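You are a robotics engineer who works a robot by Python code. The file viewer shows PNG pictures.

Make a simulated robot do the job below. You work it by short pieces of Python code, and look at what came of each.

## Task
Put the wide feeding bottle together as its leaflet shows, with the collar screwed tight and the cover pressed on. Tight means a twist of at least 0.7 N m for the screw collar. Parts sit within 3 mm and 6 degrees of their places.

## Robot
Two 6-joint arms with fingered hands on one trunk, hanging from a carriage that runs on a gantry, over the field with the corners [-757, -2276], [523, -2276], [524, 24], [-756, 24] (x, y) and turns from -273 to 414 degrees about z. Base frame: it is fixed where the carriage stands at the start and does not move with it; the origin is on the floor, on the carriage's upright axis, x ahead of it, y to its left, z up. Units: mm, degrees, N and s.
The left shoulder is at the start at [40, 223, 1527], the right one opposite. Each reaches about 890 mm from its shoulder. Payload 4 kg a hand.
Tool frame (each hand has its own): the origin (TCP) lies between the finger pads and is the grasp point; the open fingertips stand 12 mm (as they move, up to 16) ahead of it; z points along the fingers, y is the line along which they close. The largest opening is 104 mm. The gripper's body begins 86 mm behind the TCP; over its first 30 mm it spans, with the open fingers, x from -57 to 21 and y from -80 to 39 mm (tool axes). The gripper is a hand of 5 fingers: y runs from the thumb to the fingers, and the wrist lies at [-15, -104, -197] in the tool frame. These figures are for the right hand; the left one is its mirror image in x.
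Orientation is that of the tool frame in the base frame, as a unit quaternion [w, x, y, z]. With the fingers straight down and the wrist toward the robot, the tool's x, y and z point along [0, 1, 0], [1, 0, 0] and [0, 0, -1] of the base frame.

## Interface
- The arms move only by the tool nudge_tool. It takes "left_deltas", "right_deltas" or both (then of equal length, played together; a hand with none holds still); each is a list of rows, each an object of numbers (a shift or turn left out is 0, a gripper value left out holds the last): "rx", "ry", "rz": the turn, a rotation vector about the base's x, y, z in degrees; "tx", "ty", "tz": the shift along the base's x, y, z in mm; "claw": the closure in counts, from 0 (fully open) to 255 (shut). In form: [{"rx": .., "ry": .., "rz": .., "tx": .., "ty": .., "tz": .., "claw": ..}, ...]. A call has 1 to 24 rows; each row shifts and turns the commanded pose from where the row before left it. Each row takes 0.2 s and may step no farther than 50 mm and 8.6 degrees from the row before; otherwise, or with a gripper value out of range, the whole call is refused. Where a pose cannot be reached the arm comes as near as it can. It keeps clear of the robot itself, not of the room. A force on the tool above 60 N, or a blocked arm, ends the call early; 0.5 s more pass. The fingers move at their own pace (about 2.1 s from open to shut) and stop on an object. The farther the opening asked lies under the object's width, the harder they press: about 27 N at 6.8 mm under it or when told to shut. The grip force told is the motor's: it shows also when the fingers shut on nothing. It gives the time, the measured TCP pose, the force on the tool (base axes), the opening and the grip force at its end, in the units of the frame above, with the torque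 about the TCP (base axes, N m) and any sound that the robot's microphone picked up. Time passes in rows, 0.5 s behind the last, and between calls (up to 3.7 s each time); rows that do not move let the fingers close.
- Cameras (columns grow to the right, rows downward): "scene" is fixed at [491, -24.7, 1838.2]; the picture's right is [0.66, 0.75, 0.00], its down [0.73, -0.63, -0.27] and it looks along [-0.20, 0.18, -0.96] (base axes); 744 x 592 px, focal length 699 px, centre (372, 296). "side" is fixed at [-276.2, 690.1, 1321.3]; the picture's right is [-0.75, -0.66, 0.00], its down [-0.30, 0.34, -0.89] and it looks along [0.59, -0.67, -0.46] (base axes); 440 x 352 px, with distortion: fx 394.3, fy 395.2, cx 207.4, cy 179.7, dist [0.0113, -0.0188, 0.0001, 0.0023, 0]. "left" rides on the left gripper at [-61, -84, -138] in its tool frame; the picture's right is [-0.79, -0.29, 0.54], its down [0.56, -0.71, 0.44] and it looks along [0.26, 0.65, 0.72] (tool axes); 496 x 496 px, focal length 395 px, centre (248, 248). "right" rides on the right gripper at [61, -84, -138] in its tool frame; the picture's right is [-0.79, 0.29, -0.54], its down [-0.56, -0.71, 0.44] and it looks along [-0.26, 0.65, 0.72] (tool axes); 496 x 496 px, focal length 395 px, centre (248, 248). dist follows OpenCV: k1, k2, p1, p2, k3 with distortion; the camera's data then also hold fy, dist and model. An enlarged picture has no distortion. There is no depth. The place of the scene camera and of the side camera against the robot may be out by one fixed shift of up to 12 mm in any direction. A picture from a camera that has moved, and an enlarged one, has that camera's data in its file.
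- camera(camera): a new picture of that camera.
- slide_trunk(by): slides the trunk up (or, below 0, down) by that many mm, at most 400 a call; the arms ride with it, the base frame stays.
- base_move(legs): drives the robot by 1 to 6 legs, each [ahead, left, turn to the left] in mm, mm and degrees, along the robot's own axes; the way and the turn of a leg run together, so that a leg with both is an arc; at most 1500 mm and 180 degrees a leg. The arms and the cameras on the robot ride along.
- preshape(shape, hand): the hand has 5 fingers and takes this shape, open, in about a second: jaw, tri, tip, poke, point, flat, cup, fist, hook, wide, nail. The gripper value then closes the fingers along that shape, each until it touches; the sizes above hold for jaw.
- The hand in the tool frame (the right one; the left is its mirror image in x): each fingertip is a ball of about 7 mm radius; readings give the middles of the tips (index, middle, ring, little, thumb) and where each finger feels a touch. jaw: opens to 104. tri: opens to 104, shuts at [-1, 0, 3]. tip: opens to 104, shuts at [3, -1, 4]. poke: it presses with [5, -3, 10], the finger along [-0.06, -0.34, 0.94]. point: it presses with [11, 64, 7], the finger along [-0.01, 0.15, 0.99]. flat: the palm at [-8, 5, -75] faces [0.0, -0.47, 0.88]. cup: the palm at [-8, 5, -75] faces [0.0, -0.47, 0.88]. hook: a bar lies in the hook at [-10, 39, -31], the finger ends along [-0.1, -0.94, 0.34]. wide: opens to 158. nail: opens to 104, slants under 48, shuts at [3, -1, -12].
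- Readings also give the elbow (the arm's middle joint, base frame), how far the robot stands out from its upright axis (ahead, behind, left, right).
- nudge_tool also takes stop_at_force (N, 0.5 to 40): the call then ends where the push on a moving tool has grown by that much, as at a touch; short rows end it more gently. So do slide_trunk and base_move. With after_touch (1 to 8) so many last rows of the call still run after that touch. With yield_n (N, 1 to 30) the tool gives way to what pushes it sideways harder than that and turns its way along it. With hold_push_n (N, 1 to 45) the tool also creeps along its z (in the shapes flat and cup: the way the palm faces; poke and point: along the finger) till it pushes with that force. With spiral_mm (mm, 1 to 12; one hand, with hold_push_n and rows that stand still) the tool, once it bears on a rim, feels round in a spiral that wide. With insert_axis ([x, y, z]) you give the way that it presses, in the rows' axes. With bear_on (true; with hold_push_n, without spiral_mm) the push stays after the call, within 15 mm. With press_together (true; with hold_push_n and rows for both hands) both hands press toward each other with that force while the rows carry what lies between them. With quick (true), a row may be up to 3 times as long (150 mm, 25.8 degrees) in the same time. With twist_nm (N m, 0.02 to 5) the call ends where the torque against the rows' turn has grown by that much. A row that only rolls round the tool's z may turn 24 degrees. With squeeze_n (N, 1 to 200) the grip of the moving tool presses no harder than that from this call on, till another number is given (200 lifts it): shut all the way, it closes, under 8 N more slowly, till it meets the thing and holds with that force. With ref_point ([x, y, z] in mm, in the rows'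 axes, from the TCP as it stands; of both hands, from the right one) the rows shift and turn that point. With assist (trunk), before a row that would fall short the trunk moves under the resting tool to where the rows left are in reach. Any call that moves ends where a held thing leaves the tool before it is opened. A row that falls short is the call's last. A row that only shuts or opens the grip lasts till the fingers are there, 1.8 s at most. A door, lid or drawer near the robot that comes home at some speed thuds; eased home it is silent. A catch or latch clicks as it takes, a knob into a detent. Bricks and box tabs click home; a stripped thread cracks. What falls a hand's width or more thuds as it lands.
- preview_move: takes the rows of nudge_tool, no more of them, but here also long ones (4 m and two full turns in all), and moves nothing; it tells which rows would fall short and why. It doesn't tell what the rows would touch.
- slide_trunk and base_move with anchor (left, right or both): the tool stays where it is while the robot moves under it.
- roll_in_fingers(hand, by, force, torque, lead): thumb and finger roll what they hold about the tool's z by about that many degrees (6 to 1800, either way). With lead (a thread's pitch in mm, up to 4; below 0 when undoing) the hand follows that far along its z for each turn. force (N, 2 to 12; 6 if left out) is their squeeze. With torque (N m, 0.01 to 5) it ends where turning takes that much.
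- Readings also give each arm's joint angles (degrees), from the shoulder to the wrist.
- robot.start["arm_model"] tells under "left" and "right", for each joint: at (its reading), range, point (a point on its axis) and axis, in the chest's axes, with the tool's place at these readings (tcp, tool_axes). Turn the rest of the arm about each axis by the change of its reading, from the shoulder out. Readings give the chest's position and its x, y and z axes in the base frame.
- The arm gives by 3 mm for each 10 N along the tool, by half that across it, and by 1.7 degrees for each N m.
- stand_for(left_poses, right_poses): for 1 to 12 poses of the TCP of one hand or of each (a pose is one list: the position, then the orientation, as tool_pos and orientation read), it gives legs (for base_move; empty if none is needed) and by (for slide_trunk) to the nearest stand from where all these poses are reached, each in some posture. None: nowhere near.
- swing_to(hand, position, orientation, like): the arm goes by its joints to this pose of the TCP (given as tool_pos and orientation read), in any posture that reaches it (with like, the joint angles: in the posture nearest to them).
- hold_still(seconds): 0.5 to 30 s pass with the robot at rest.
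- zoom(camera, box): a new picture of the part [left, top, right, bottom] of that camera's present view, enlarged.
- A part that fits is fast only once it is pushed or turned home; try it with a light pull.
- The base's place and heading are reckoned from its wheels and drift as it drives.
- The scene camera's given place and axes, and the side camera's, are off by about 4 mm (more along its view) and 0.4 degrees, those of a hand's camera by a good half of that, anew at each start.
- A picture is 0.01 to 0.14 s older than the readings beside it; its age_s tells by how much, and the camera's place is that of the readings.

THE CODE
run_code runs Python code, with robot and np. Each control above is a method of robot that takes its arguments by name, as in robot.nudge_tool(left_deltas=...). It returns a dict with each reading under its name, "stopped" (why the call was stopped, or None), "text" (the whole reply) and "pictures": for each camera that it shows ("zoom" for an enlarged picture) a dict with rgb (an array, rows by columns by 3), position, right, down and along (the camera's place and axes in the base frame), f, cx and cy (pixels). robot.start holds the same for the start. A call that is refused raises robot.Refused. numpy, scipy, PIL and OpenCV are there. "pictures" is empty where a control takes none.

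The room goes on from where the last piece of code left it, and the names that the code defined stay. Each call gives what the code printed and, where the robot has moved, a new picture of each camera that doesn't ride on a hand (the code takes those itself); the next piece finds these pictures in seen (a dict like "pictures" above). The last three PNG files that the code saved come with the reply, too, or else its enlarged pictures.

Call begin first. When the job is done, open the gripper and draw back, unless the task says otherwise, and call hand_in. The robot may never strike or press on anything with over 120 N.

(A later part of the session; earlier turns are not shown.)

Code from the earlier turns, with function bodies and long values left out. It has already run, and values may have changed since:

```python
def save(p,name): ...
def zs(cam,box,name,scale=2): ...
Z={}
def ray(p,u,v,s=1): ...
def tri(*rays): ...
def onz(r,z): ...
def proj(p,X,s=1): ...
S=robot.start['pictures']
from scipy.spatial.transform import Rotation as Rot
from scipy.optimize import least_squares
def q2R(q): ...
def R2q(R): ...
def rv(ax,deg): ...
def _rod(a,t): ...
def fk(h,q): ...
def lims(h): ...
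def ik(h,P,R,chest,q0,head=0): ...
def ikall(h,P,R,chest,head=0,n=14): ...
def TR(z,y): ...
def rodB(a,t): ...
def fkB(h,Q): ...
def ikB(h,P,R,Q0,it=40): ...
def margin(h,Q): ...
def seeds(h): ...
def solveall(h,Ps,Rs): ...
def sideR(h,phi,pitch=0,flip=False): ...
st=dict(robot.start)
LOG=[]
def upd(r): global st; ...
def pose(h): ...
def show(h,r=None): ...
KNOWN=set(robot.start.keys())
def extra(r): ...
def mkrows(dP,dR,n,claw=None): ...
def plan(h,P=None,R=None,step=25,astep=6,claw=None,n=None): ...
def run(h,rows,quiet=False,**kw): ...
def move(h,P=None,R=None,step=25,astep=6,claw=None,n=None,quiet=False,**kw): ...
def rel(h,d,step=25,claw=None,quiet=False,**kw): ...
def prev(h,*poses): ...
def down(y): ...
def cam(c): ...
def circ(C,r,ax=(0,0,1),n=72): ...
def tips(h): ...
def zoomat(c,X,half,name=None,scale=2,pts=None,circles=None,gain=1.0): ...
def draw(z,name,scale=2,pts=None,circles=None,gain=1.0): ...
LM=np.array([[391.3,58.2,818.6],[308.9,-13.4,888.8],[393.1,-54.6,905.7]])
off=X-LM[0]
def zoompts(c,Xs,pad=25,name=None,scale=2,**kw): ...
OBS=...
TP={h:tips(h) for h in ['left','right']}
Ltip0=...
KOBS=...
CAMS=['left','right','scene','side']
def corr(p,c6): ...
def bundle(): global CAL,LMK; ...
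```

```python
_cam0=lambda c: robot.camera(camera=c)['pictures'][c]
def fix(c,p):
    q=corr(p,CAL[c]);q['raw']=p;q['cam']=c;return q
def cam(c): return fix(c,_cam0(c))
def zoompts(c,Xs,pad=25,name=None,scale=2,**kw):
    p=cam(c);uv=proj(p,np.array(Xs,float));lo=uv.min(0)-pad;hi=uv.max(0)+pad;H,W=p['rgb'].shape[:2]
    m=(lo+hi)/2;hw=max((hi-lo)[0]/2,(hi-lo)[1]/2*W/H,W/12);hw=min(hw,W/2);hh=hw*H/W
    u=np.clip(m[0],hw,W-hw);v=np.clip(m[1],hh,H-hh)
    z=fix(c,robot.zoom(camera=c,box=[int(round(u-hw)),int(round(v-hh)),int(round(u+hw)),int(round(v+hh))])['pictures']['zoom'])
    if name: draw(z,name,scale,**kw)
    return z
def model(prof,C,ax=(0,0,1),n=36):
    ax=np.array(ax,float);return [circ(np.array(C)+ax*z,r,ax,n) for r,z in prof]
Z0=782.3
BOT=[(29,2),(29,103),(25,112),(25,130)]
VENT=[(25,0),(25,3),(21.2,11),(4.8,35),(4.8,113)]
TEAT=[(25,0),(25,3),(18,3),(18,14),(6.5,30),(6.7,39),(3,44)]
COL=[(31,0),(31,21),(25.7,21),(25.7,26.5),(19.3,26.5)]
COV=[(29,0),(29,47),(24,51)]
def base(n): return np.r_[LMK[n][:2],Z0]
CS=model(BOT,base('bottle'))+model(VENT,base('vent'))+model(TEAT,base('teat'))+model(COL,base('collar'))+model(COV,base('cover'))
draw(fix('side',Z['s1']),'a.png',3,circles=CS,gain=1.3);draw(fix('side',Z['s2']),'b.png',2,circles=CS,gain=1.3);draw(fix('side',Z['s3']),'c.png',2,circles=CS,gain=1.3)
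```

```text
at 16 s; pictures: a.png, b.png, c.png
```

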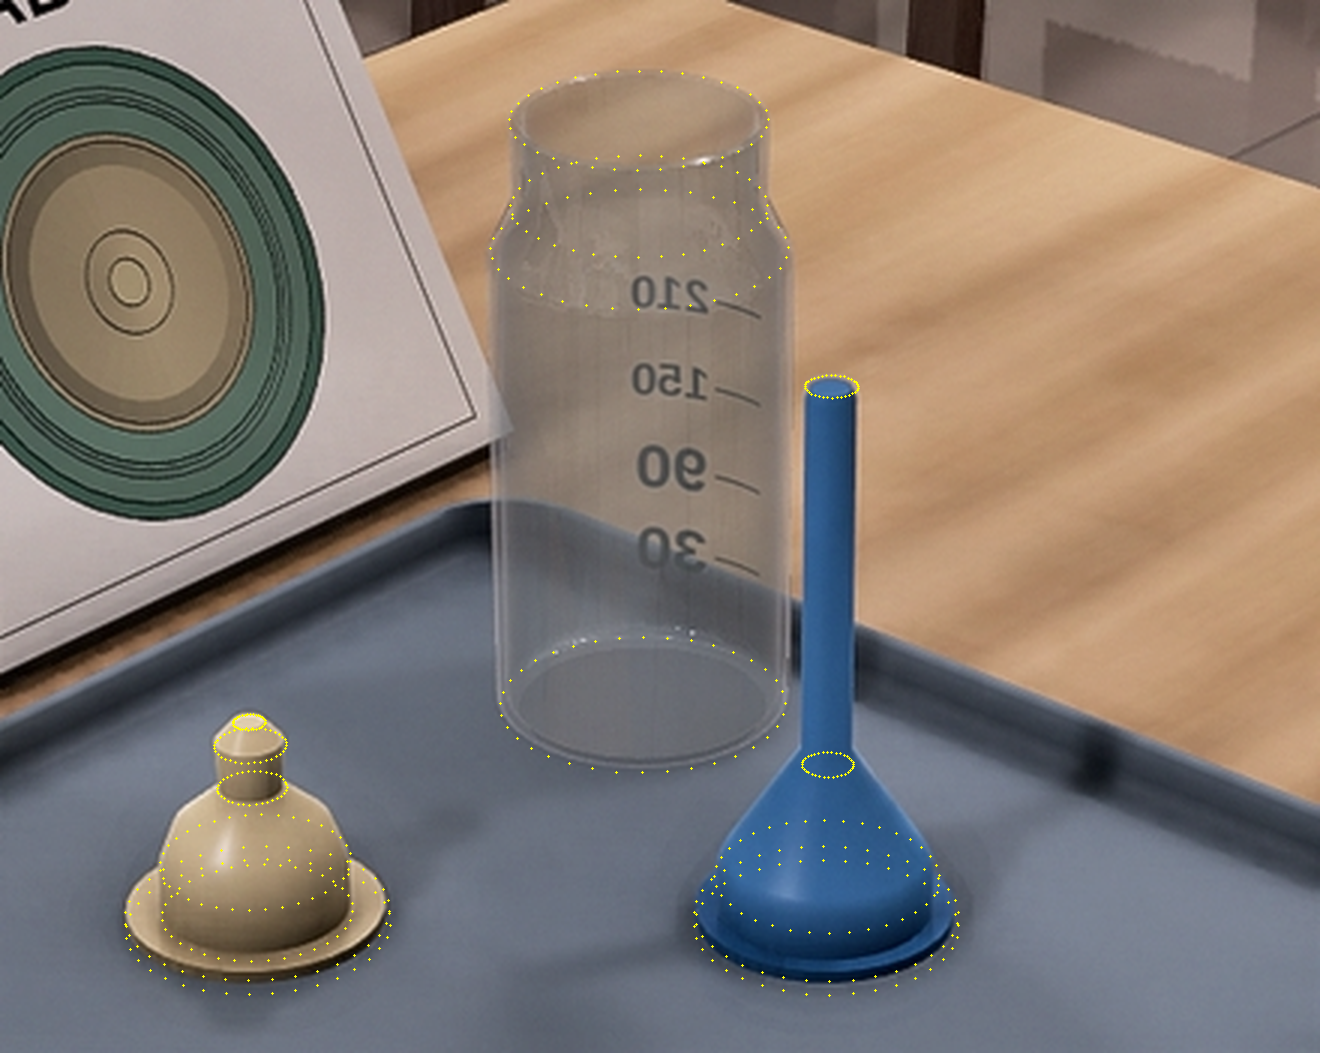

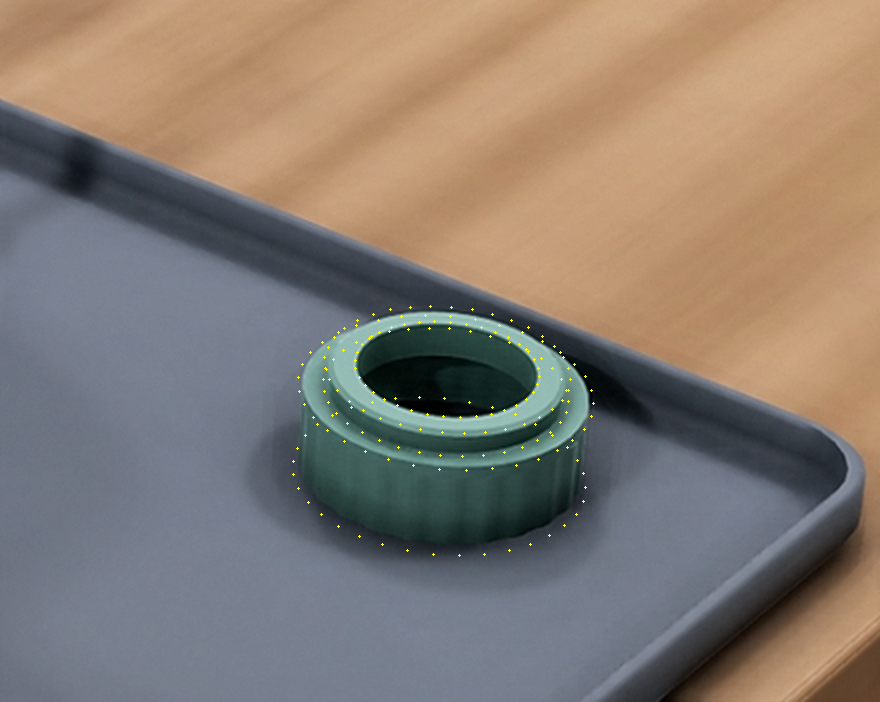

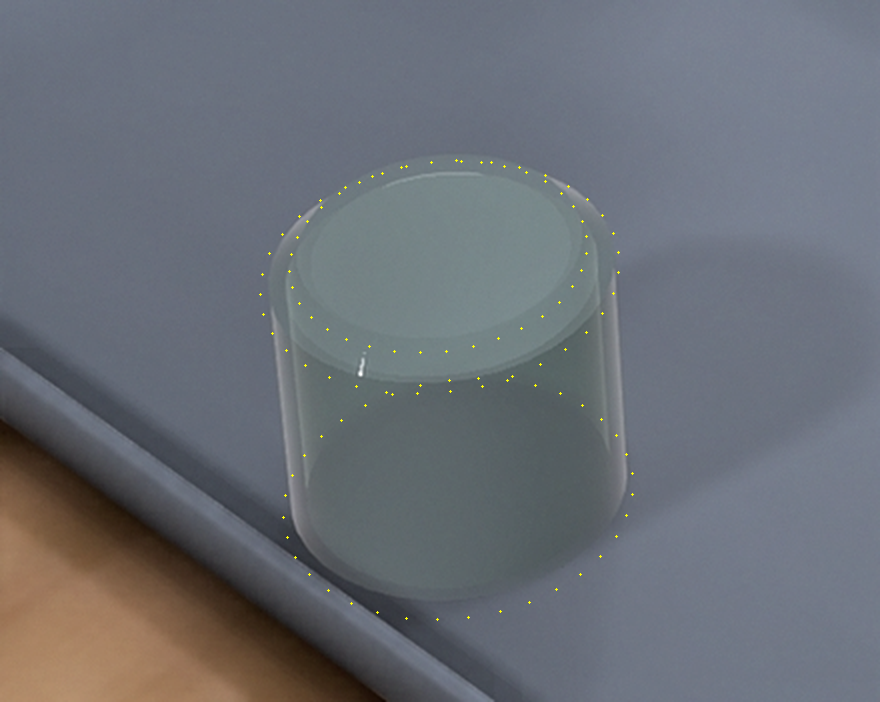

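```python
Z0=784.5
BOT=[(29.3,0),(29.3,101),(25,111),(25,128)]
VENT=[(24.6,0),(24.6,2),(21,9),(4.7,36),(4.7,110.7)]
TEAT=[(24.6,0),(24.6,2.5),(17.8,2.5),(17.8,12),(6.2,28),(6.7,37),(3,42)]
COL=[(30.3,0),(30.3,18.5),(25,18.5),(25,24),(19.2,24)]
COV=[(28.2,0),(28.2,45),(23,49)]
def torel(P,R,stand):
    x,y,hd,cz=stand;C=rv([0,0,1],-hd);return C@(np.array(P,float)-[x,y,cz]),C@R
def yawscan(h,P,stand):
    ys=np.arange(-30,211,15)*(1 if h=='right' else -1)
    pr=[torel(P,down(y),stand) for y in ys]
    o=solveall(h,np.array([p for p,_ in pr]),np.array([r for _,r in pr]))
    return [(int(y),int(max(margin(h,q) for q in x if q[4]<0))) for y,x in zip(ys,o) if any(q[4]<0 for q in x)]
for sd in [(0,0,20,1528),(0,0,25,1528),(-60,0,20,1528)]:
    print(sd,'vent R',yawscan('right',[300,-5,882],sd),'\n   lifted',yawscan('right',[300,-5,1020],sd))
for sd in [(-60,-150,0,1528),(-90,-150,0,1528)]:
    print(sd)
    for n,P in [('bottle',[383,-45,915]),('bottle hi',[383,-45,1040]),('teat',[381,66,800]),('collar',[160,-33,795]),('collar hi',[200,-33,900]),('cover',[193,314,820])]: print('  ',n,yawscan('left',P,sd))
for d in [380,430,480]:
  for dz in [-450,-520]:
    o1=solveall('right',np.array([[d,-50,dz]]),np.array([sideR('right',90)]))[0];o2=solveall('left',np.array([[d,50,dz]]),np.array([sideR('left',-90)]))[0]
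    print(d,dz,o1,o2)
```

```text
(0, 0, 20, 1528) vent R [(45, 2), (60, 6), (75, 9), (90, 12), (105, 13), (120, 12), (135, 11), (150, 9), (165, 6), (180, 4), (195, 1)] 
   lifted [(90, 3), (105, 5), (120, 1)]
(0, 0, 25, 1528) vent R [(30, 0), (45, 4), (60, 9), (75, 12), (90, 15), (105, 16), (120, 16), (135, 15), (150, 12), (165, 8), (180, 5), (195, 4)] 
   lifted [(75, 4), (90, 9), (105, 11), (120, 4)]
(-60, 0, 20, 1528) vent R [(15, 0), (30, 3), (45, 7), (60, 11), (75, 14), (90, 16), (105, 17), (120, 16), (135, 15), (150, 13), (165, 10), (180, 8), (195, 5)] 
   lifted [(60, 2), (75, 8), (90, 11), (105, 11), (120, 2)]
(-60, -150, 0, 1528)
   bottle [(0, 0), (-15, 3), (-30, 6), (-45, 10), (-60, 12), (-75, 14), (-90, 15), (-105, 14), (-120, 13), (-135, 12), (-150, 10)]
   bottle hi [(-45, 4), (-60, 8), (-75, 11), (-90, 9), (-105, 2)]
   teat [(30, 15), (15, 16), (0, 17), (-15, 20), (-30, 23), (-45, 26), (-60, 27), (-75, 21)]
   collar [(30, 5), (15, 9), (0, 12), (-15, 6), (-30, 9), (-45, 13), (-60, 15), (-75, 16), (-90, 16), (-105, 15), (-120, 13), (-135, 11), (-150, 9), (-165, 6), (-180, 4)]
   collar hi [(-30, 3), (-45, 7), (-60, 11), (-75, 13), (-90, 13), (-105, 12), (-120, 10), (-135, 6), (-150, 3), (-165, 2)]
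   cover [(30, 41), (15, 40), (0, 41), (-15, 43), (-30, 47), (-45, 52), (-60, 54), (-75, 45), (-90, 37), (-105, 26), (-180, 4), (-195, 13), (-210, 23)]
(-90, -150, 0, 1528)
   bottle [(15, 0), (0, 1), (-15, 4), (-30, 7), (-45, 11), (-60, 13), (-75, 15), (-90, 15), (-105, 15), (-120, 14)]
   bottle hi [(-30, 1), (-45, 6), (-60, 9), (-75, 12), (-90, 11), (-105, 5)]
   teat [(30, 16), (15, 17), (0, 17), (-15, 20), (-30, 23), (-45, 26), (-60, 17)]
   collar [(30, 5), (15, 8), (0, 9), (-15, 6), (-30, 10), (-45, 13), (-60, 15), (-75, 16), (-90, 16), (-105, 15), (-120, 14), (-135, 12), (-150, 10), (-165, 7), (-180, 5)]
   collar hi [(-30, 4), (-45, 8), (-60, 11), (-75, 13), (-90, 14), (-105, 13), (-120, 11), (-135, 7), (-150, 4), (-165, 3), (-180, 0)]
   cover [(30, 41), (15, 43), (0, 45), (-15, 47), (-30, 52), (-45, 56), (-60, 49), (-75, 38), (-180, 6), (-195, 14), (-210, 23)]
380 -450 [array([-15.3,   5.2,  98.9, 100. , -52.5,  -8.1]), array([-13.2,   0.4,  74.5, -69.8,  58.2, 145.6])] [array([-15.3,   5.2,  98.9, 100. , -52.5,  -8.1]), array([-13.2,   0.4,  74.5, -69.8,  58.2, 145.6])]
380 -520 [array([ -8.9,   5.3,  78.7, 109.6, -56.6, -24.4]), array([ -6.6,  -0.4,  54.2, -63.3,  63.4, 131. ])] [array([ -8.9,   5.3,  78.7, 109.6, -56.6, -24.4]), array([ -6.7,  -0.4,  54.2, -63.3,  63.4, 131. ])]
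430 -450 [array([ -7.3,   4.5,  91.9,  98.5, -53. ,  -6.7]), array([ -5.1,   0.4,  67.1, -70.2,  58.1, 146.4])] [array([ -7.3,   4.5,  91.9,  98.5, -53. ,  -6.7]), array([ -5.2,   0.4,  67.1, -70.2,  58.1, 146.4])]
430 -520 [array([ -0.6,   4.8,  70.4, 108.8, -57.2, -24.2]), array([  2. ,  -0.4,  45. , -63. ,  63.6, 130.4])] [array([ -0.6,   4.8,  70.4, 108.8, -57.2, -24.2]), array([  2. ,  -0.4,  45. , -63. ,  63.6, 130.4])]
480 -450 [array([  1.2,   4. ,  83.2,  98.2, -53.7,  -7. ]), array([  3.5,   0.3,  57.8, -69.8,  58.3, 145.6])] [array([  1.2,   4. ,  83.2,  98.2, -53.7,  -7. ]), array([  3.4,   0.3,  57.8, -69.9,  58.3, 145.6])]
480 -520 [array([  9. ,   4.4,  58.6, 109.3, -58.4, -26.4]), array([ 12.4,  -0.5,  31.6, -61.7,  64.9, 127.4])] [array([  9. ,   4.4,  58.6, 109.3, -58.4, -26.4]), array([ 12.3,  -0.5,  31.6, -61.7,  64.9, 127.4])]
at 16 s; pictures: none, as the robot has not moved
```

```python
move('left',[340,230,1040],down(-45))
r=upd(robot.base_move(legs=[[0,0,20]]));print(r['text'])
V=LMK['vent']
prev('right',([V[0],V[1]-20,990],down(100)),([V[0],V[1],935],down(100)),([V[0],V[1],880],down(100)))
```

```text
left P [ 338.3  228.1 1039.8] z [-0.001 -0.007 -1.   ] y [ 0.707 -0.707  0.004] F [-0.4, -0.3, 0.9] T [0.02, 0.03, 0.0] open 21.1 grip 0.0 q [-18.6, 10.6, 0.0, 126.4, 33.4, -77.7, -37.3] | stopped: None
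    left joints allow a turn about the tool's z of : [60.0, -40.0]
t: 18.6
left_tool_pos: [242.2, 330.3, 1040.0]
left_orientation: [0.002, 0.844, 0.536, -0.001]
left_force: [0.3, 0.2, -0.4]
left_ft_torque: [-0.02, 0.05, -0.02]
left_opening: 21.1
left_finger_force: 0.1
left_shape: tri
left_fingertips: [[-7.3, 17.3, 4.4], [9.7, 19.2, 4.3], [25.5, -6.7, -54.6], [41.9, -10.4, -61.5], [0.3, -18.9, 2.3]]
left_joint angles: [-18.6, 10.5, 0.0, 126.4, 33.4, -77.7, -37.5]
left_elbow: [-135.6, 257.7, 1199.1]
right_tool_pos: [435.0, -76.8, 998.5]
right_orientation: [-0.002, -0.217, 0.976, -0.003]
right_force: [-0.4, 0.4, -0.2]
right_ft_torque: [0.0, 0.03, -0.03]
right_opening: 20.9
right_finger_force: 0.0
right_shape: tri
right_fingertips: [[7.0, 18.5, 4.2], [-9.0, 19.7, 3.4], [-26.1, -6.6, -55.1], [-41.8, -9.7, -61.8], [-0.8, -19.6, 3.4]]
right_joint angles: [3.2, 9.0, 0.0, 100.8, 47.1, -103.2, -84.0]
right_elbow: [178.3, -228.9, 1187.4]
trunk travel left (down, up): [-700.0, 100.0]
robot x, y, heading: [-2.3, -3.1, 20.0]
stands out: [450.0, 103.0, 359.0, 375.0]
chest position: [1.4, -0.5, 1528.0]
chest axes: [[0.9399, 0.3415, 0.0], [-0.3415, 0.9399, -0.0001], [0.0, 0.0001, 1.0]]
right hand would fall short: row 5, 6, 7, 8 (row 5: the arm would meet the robot's body; short by 11.0 mm and 0.0 degrees; another posture of the arm reaches the last pose; with assist the robot looks for a place from which the rows are in reach)
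right fingertips at the last pose, as now bent (base frame): [[289.0, 12.0, 877.0], [306.0, 16.0, 877.0], [326.0, -7.0, 936.0], [342.0, -7.0, 943.0], [302.0, -23.0, 878.0]]
at 19 s; pictures: scene, side
```

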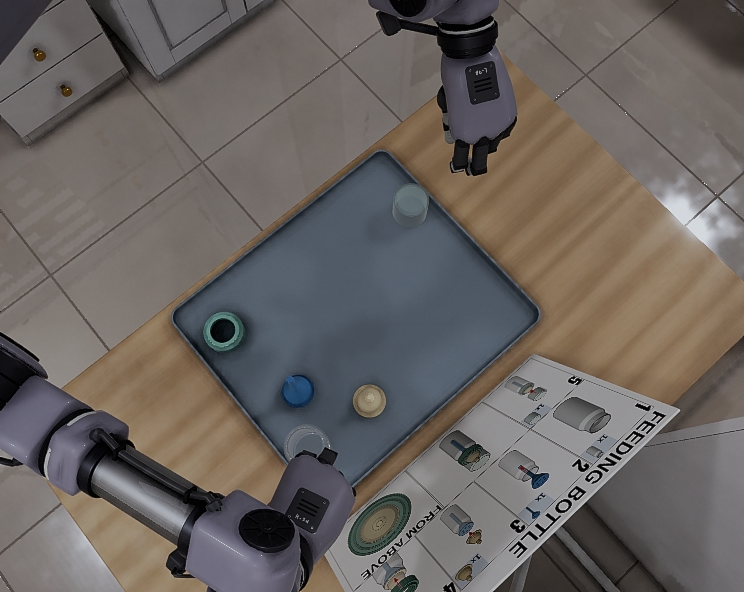

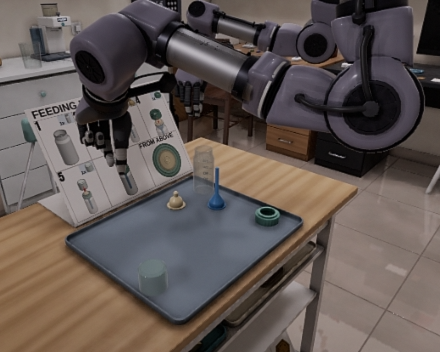

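```python
r=upd(robot.base_move(legs=[[-40,15,7]]));print(st['robot x, y, heading'],st['chest position'],st['chest axes'],r['stopped']);show('right')
prev('right',([V[0],V[1]-20,990],down(105)),([V[0],V[1],935],down(105)),([V[0],V[1],880],down(105)))
```

```text
[-44.6, -0.2, 26.8] [-41.7, -3.7, 1527.5] [[0.8919, 0.4523, -0.0001], [-0.4523, 0.8919, 0.0001], [0.0001, 0.0, 1.0]] None
right P [397.  -25.8 999. ] z [-0.003 -0.005 -1.   ] y [-0.529  0.849 -0.003] F [-0.9, -0.8, -0.4] T [0.0, -0.02, -0.02] open 20.9 grip 0.0 q [3.2, 9.0, 0.0, 100.8, 47.2, -103.2, -84.0] | stopped: None
every row is in reach
right fingertips at the last pose, as now bent (base frame): [[289.0, 11.0, 876.0], [305.0, 16.0, 876.0], [327.0, -5.0, 935.0], [343.0, -4.0, 942.0], [305.0, -23.0, 877.0]]
at 20 s; pictures: scene, side
```

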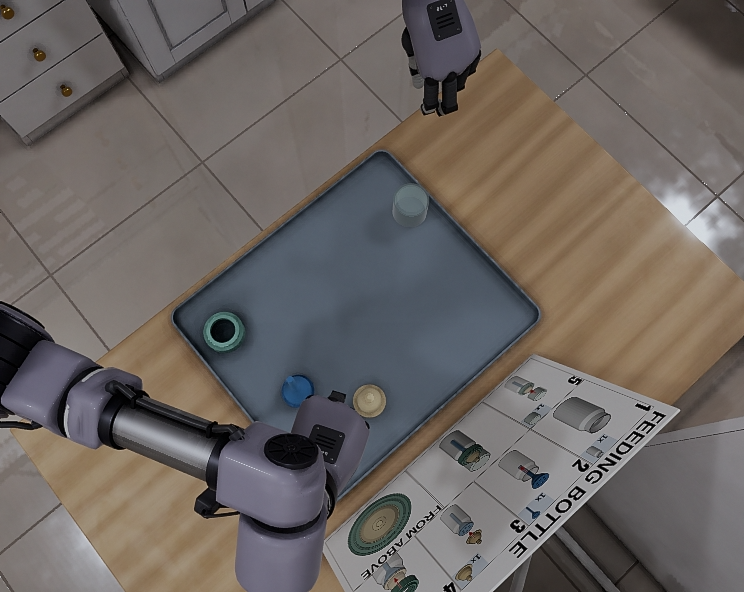

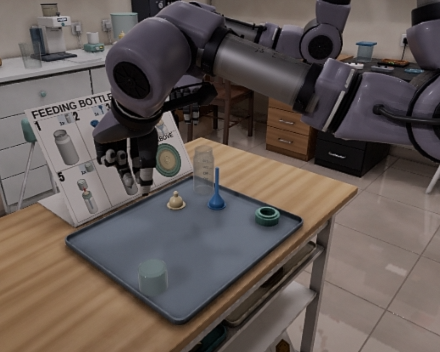

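```python
def goto(h,P,R,tol=0.7,atol=0.4,**kw):
    r=move(h,P,R,quiet=True,**kw)
    for i in range(2):
        P0,R0=pose(h)
        if r['stopped'] or (np.linalg.norm(P0-P)<tol and np.degrees(Rot.from_matrix(R@R0.T).magnitude())<atol): break
        if np.linalg.norm(P0-P)>8: print('FAR OFF');break
        r=move(h,P,R,quiet=True)
    show(h,r);extra(r);return r
move('right',[V[0],V[1]-15,990],down(105),claw=180)
goto('right',np.array([V[0],V[1],925]),down(105))
def allm(): return model(BOT,base('bottle'))+model(VENT,base('vent'))+model(TEAT,base('teat'))+model(COL,base('collar'))+model(COV,base('cover'))
z=zoompts('right',[V,base('vent'),pose('right')[0]],50,'a.png',2,pts=list(tips('right'))+[V],circles=allm())
z2=zoompts('side',[V,pose('right')[0]],20,'b.png',2,pts=list(tips('right'))+[V],circles=allm(),gain=1.4)
```

```text
right P [300.6 -19.9 990.6] z [ 0.006 -0.001 -1.   ] y [-0.258  0.966 -0.003] F [-0.6, -0.1, -0.4] T [0.0, 0.02, -0.01] open 28.3 grip 0.2 q [-16.0, 0.3, 0.0, 118.2, 36.2, -92.5, -73.3] | stopped: None
    right joints allow a turn about the tool's z of : [40.0, -30.0]
right P [300.9  -7.  924.7] z [ 0.004 -0.003 -1.   ] y [-0.252  0.968 -0.004] F [-0.1, -0.2, -0.1] T [0.0, 0.0, 0.01] open 28.3 grip 0.0 q [-13.8, -2.1, 0.0, 104.4, 34.2, -83.5, -80.3] | stopped: None
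    right joints allow a turn about the tool's z of : [40.0, -60.0]
at 23 s; pictures: scene, side, a.png, b.png
```

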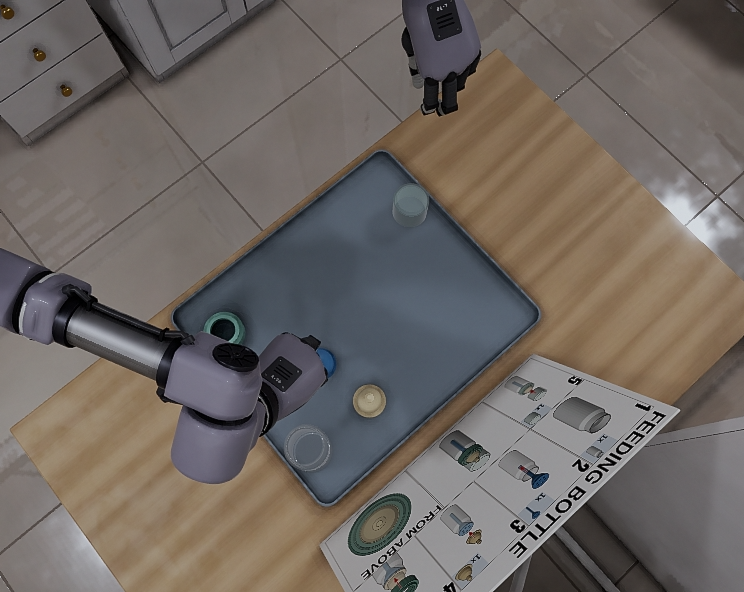

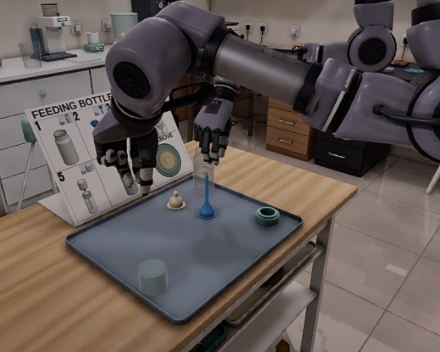

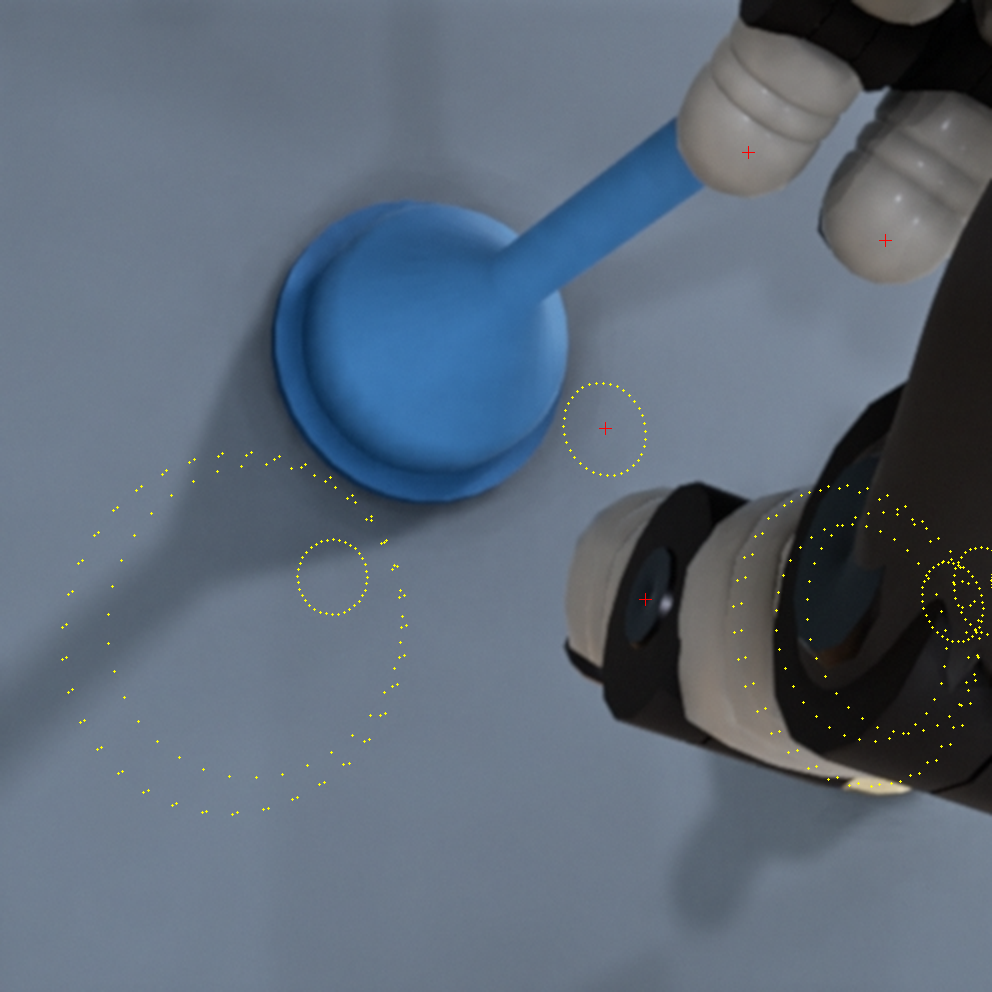

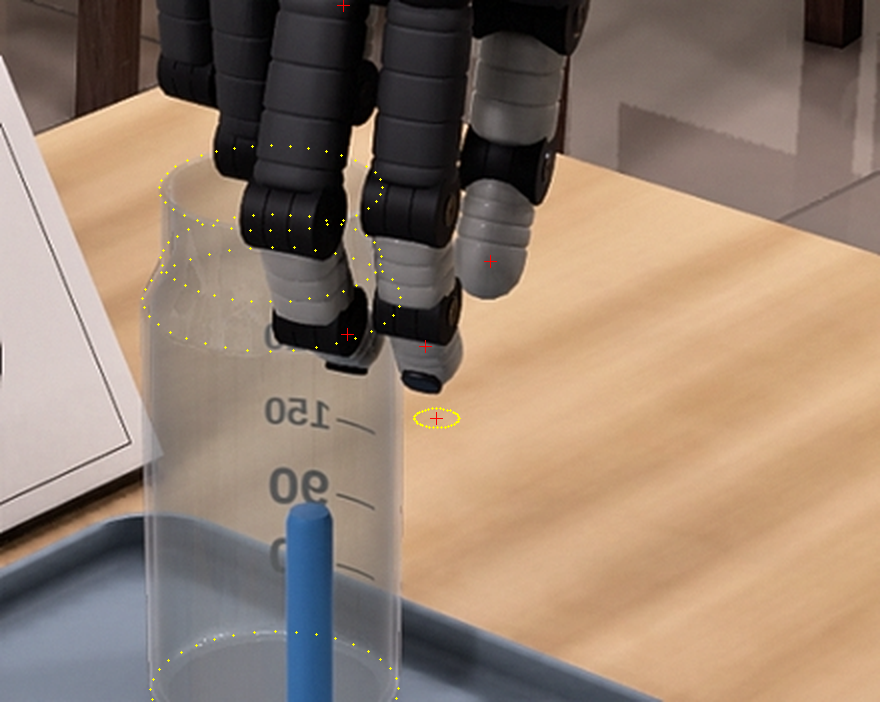

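```python
zs_=zoompts('side',[base('vent'),V,base('teat'),base('collar')],15,'c.png',2,circles=allm(),gain=1.3)
print(onz(ray(z,420,350,2),Z0+1), onz(ray(z2,310,511,2),895.2))
print([ (l.get('t'),l.get('stopped'),[k for k in l if k not in KNOWN]) for l in LOG[-5:]])
print(LOG[-1]['text'])
```

```text
[292.4  44.9 785.5] [291.1  45.6 895.2]
[(19.9, None, []), (21.1, None, ["right joints allow a turn about the tool's z of"]), (22.0, None, ["right joints allow a turn about the tool's z of"]), (22.5, None, ["right joints allow a turn about the tool's z of"]), (22.9, None, ["right joints allow a turn about the tool's z of"])]
t: 22.9
left_tool_pos: [157.1, 353.9, 1040.1]
left_orientation: [0.003, 0.81, 0.587, -0.001]
left_force: [0.2, -0.4, 0.9]
left_ft_torque: [-0.02, 0.02, -0.02]
left_opening: 21.1
left_finger_force: 0.1
left_shape: tri
left_fingertips: [[-7.3, 17.3, 4.4], [9.7, 19.2, 4.3], [25.5, -6.7, -54.6], [41.9, -10.4, -61.5], [0.3, -18.9, 2.3]]
left_joint angles: [-18.6, 10.5, 0.0, 126.4, 33.3, -77.7, -37.5]
left_elbow: [-210.0, 234.3, 1196.2]
right_tool_pos: [300.9, -7.0, 924.7]
right_orientation: [0.002, -0.127, 0.992, -0.002]
right_force: [-0.1, -0.2, -0.1]
right_ft_torque: [0.0, 0.0, 0.01]
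right_opening: 28.3
right_finger_force: 0.0
right_shape: tri
right_fingertips: [[6.8, 21.7, 3.5], [-10.5, 22.6, 4.0], [-26.1, -6.6, -55.1], [-41.8, -9.7, -61.8], [0.7, -22.5, 3.1]]
right_joint angles: [-13.8, -2.1, 0.0, 104.4, 34.2, -83.5, -80.3]
right_elbow: [38.1, -196.0, 1186.0]
right joints allow a turn about the tool's z of: [40.0, -60.0]
trunk travel left (down, up): [-700.0, 100.0]
robot x, y, heading: [-44.8, -0.2, 26.8]
stands out: [401.0, 103.0, 360.0, 313.0]
chest position: [-41.8, -3.7, 1527.5]
chest axes: [[0.8917, 0.4525, 0.0], [-0.4525, 0.8917, 0.0], [0.0, 0.0, 1.0]]
at 23 s; pictures: c.png
```

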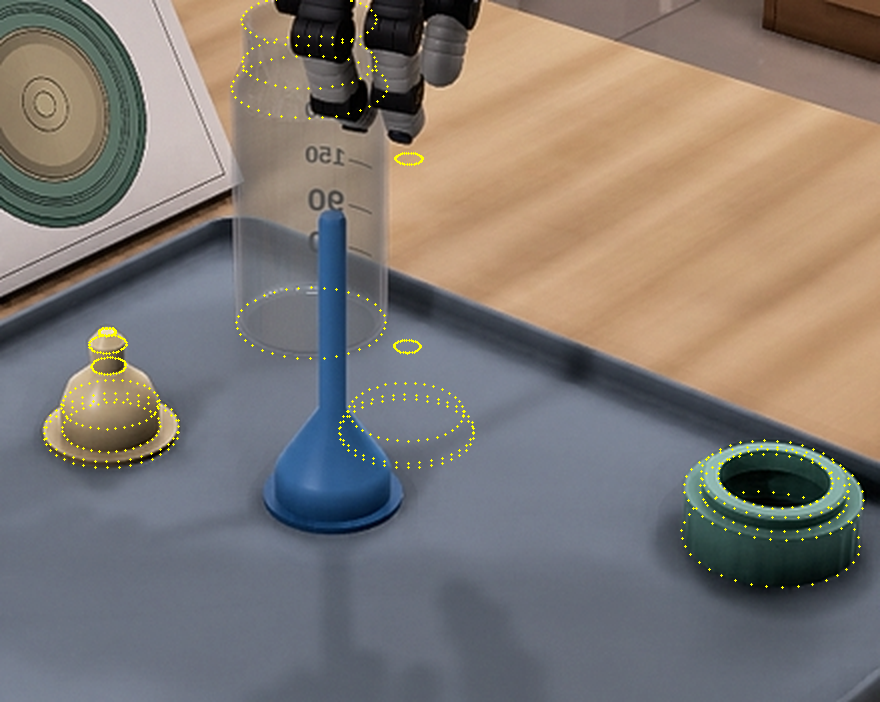

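```python
LMK['vent']=np.array([291.8,45.2,895.2]);V=LMK['vent']
for y in [105,117]:
    prev('right',([V[0],V[1],935],down(y)),([V[0],V[1],880],down(y)),([V[0],V[1],1000],down(y)))
```

```text
right hand would fall short: row 11, 12 (row 11: the arm would meet the robot's body; short by 29.0 mm and 0.0 degrees; another posture of the arm reaches the last pose; with assist the robot looks for a place from which the rows are in reach)
right fingertips at the last pose, as now bent (base frame): [[278.0, 64.0, 996.0], [294.0, 70.0, 996.0], [317.0, 45.0, 1055.0], [334.0, 46.0, 1062.0], [296.0, 23.0, 997.0]]
right hand would fall short: row 11, 12 (row 11: the arm would meet the robot's body; short by 15.0 mm and 0.0 degrees; another posture of the arm reaches the last pose; with assist the robot looks for a place from which the rows are in reach)
right fingertips at the last pose, as now bent (base frame): [[274.0, 61.0, 996.0], [289.0, 70.0, 996.0], [317.0, 51.0, 1055.0], [332.0, 55.0, 1062.0], [301.0, 24.0, 997.0]]
at 23 s; pictures: scene, side
```

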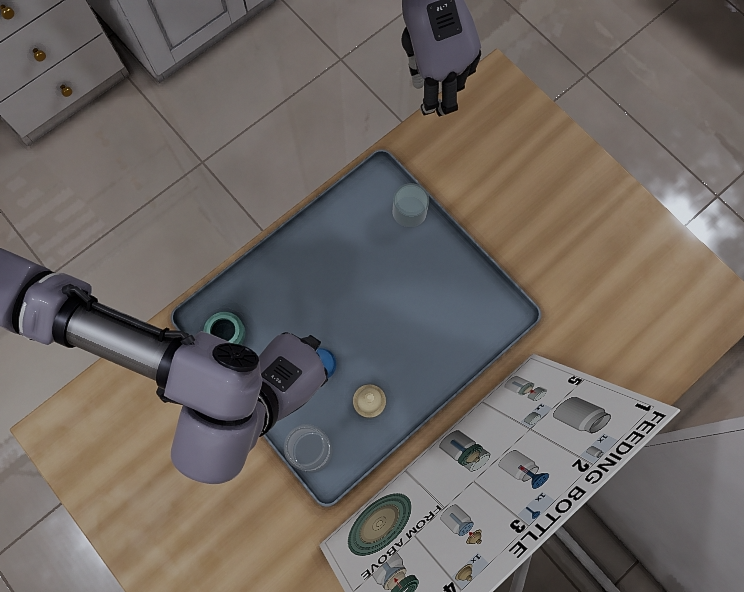

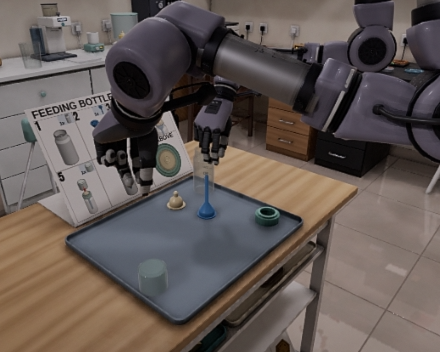

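```python
R=down(110);g=np.array([-1.3,1.5,0])
goto('right',np.array([V[0],V[1],918])-R@g,R)
z=zoompts('right',[V,base('vent'),pose('right')[0]],50,'a.png',2,pts=list(tips('right'))+[V],circles=allm())
z2=zoompts('side',[V,pose('right')[0]],20,'b.png',2,pts=list(tips('right'))+[V],circles=allm(),gain=1.4)
```

```text
right P [293.7  44.5 918. ] z [-0.     0.002 -1.   ] y [-0.341  0.94   0.002] F [0.8, 0.4, 1.0] T [-0.04, 0.02, 0.01] open 28.3 grip 0.1 q [-9.1, -9.9, 0.0, 98.4, 27.3, -86.0, -86.1] | stopped: None
    right joints allow a turn about the tool's z of : [10.0, -30.0]
at 25 s; pictures: scene, side, a.png, b.png
```

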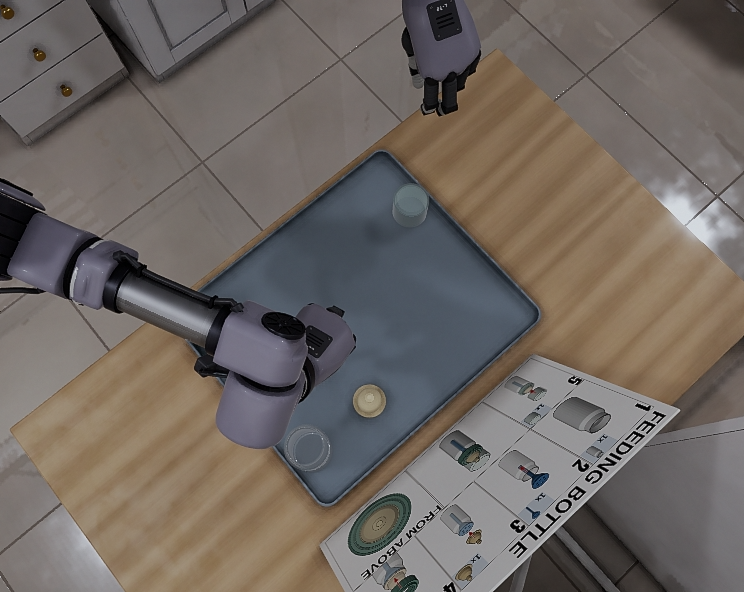

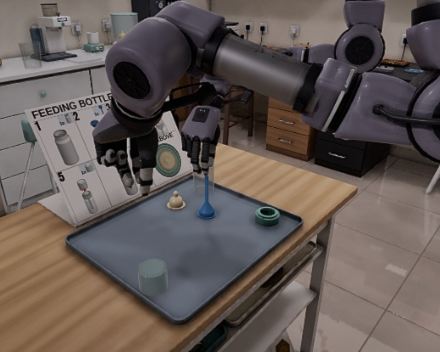

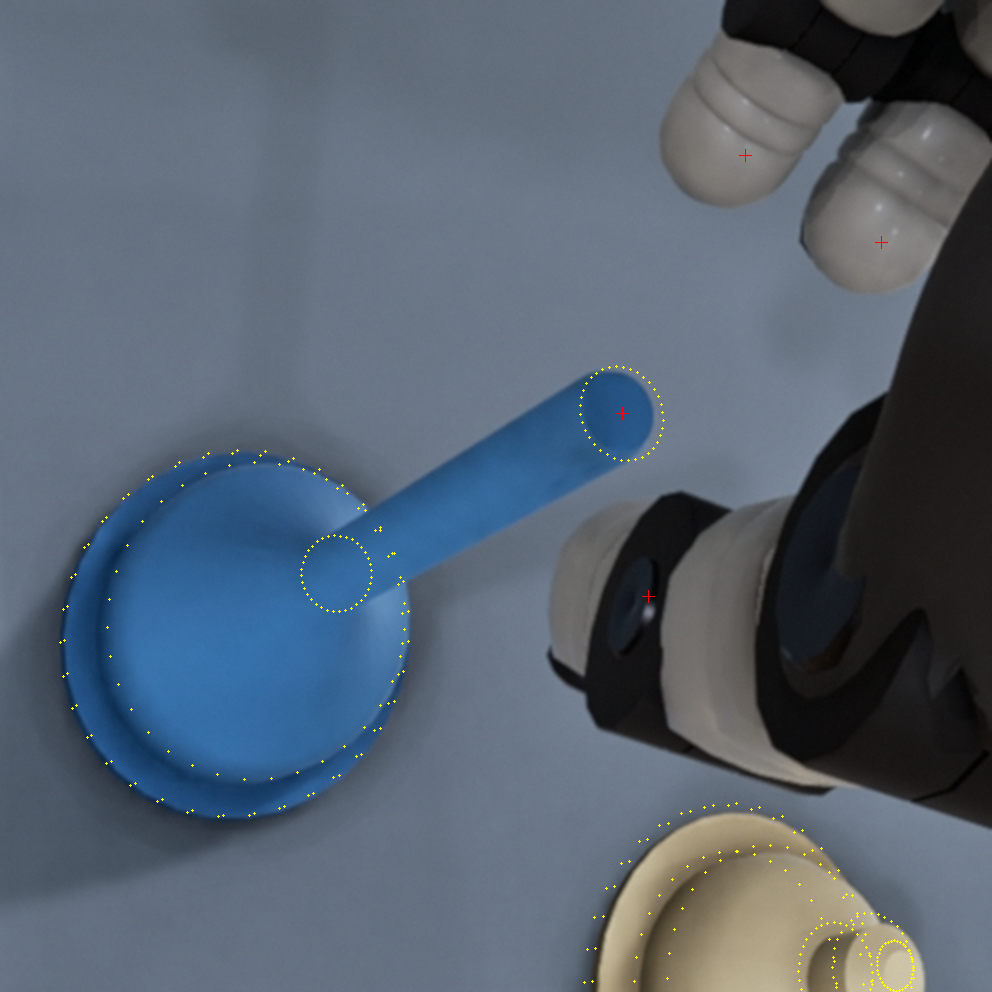

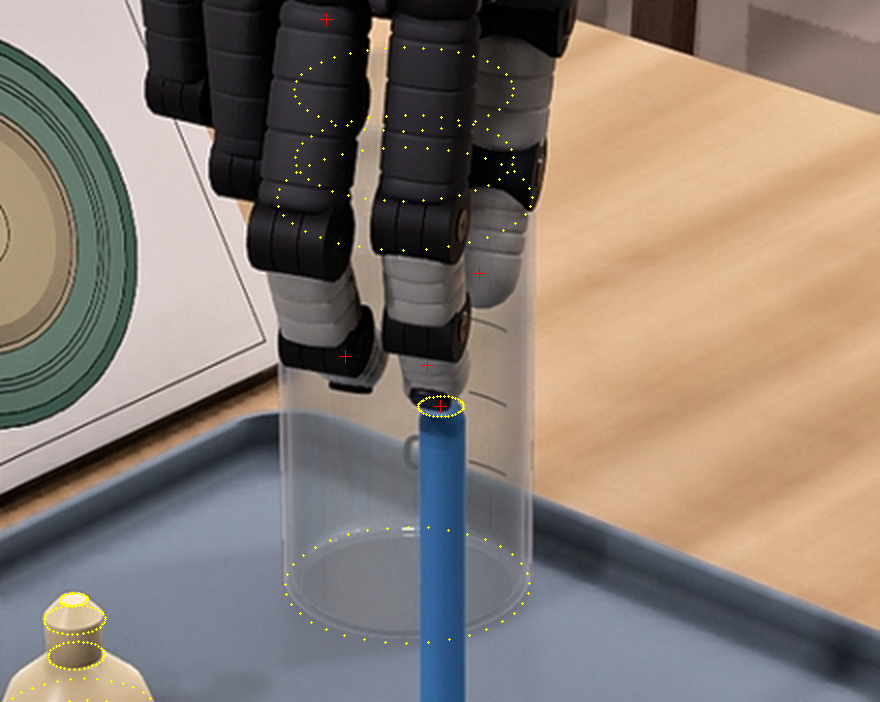

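```python
rel('right',[0.5,0.2,-50],step=10,stop_at_force=4)
r=run('right',[{'claw':215},{}],quiet=True,squeeze_n=10)
z=zoompts('right',[V,base('vent'),pose('right')[0]],50,'a.png',2,pts=list(tips('right'))+[V],circles=allm())
```

```text
right P [292.1  43.3 867.8] z [-0.002  0.002 -1.   ] y [-0.343  0.939  0.002] F [0.2, -0.4, 0.1] T [0.0, 0.03, 0.01] open 28.3 grip 0.0 q [-6.8, -8.2, 0.0, 86.9, 29.5, -77.8, -90.1] | stopped: None
    right joints allow a turn about the tool's z of : [20.0, -40.0]
at 28 s; pictures: scene, side, a.png
```

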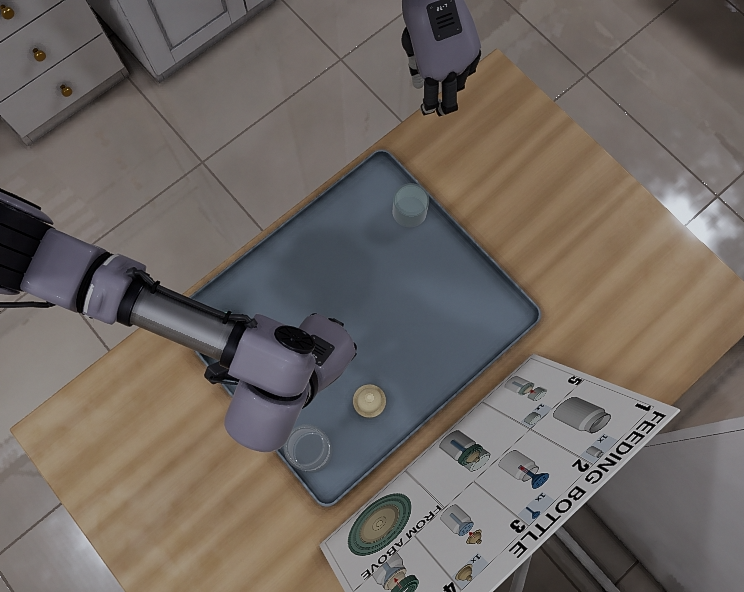

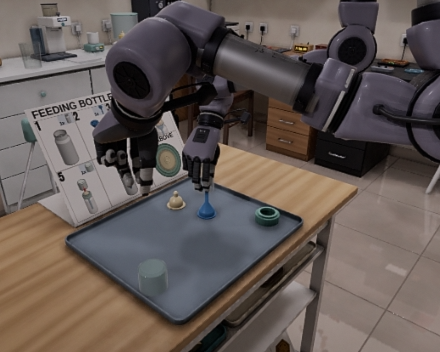

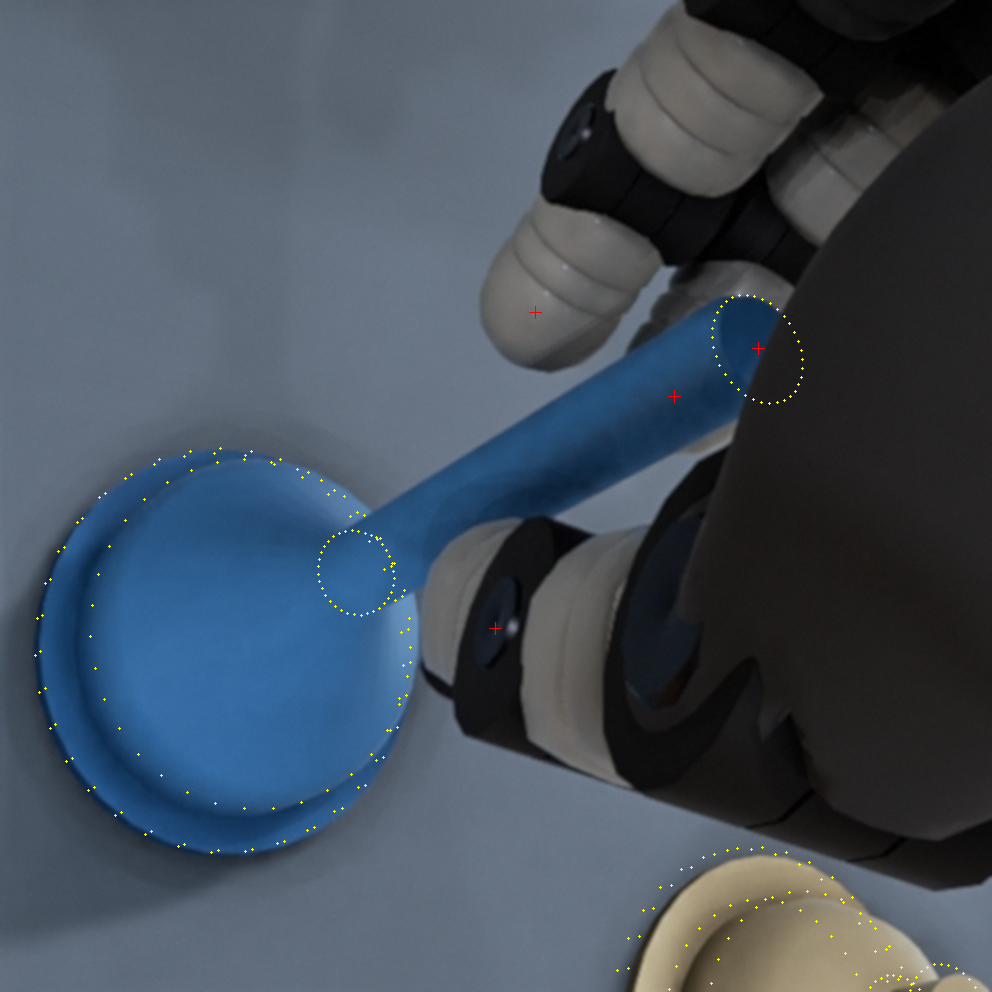

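```python
show('right');P,R=pose('right');print(R.T@(np.r_[V[:2],P[2]]-P),st['right_fingertips'])
r=run('right',[{'claw':255},{},{}],squeeze_n=10);print(st['right_fingertips'])
z=zoompts('right',[V,base('vent'),pose('right')[0]],50,'a.png',2,pts=list(tips('right'))+[V],circles=allm())
z2=zoompts('side',[V,base('vent')],10,'b.png',2,pts=list(tips('right'))+[V],circles=allm(),gain=1.4)
```

```text
right P [292.1  43.3 867.8] z [-0.     0.002 -1.   ] y [-0.343  0.939  0.002] F [0.4, 0.1, 0.2] T [0.01, 0.0, 0.0] open 16.5 grip 0.1 q [-6.8, -8.2, 0.0, 87.0, 29.5, -77.8, -90.1] | stopped: None
[-0.4  1.9  0. ] [[7.2, 15.0, 4.7], [-9.6, 15.0, 3.6], [-26.1, -6.6, -55.1], [-42.1, -10.1, -60.5], [0.0, -16.5, 3.4]]
right P [292.1  43.3 867.8] z [-0.     0.002 -1.   ] y [-0.343  0.939  0.002] F [-0.2, -0.4, 0.2] T [-0.02, 0.01, 0.0] open 2.6 grip 6.8 q [-6.8, -8.2, 0.0, 87.0, 29.5, -77.8, -90.1] | stopped: None
    left_mean force : [0.11, -0.04, 0.38]
    right_mean force : [-0.08, -0.01, 0.22]
    right_touch : [[2.6, 3.1, 3.5], [-6.4, 4.8, 2.5], None, None, [-1.7, -4.1, 3.0]]
    right joints allow a turn about the tool's z of : [20.0, -40.0]
[[5.3, 4.9, 3.3], [-9.8, 6.2, 3.1], [-24.9, -7.1, -60.4], [-42.0, -9.6, -65.6], [-0.4, -9.0, 1.7]]
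at 30 s; pictures: scene, side, a.png, b.png
```

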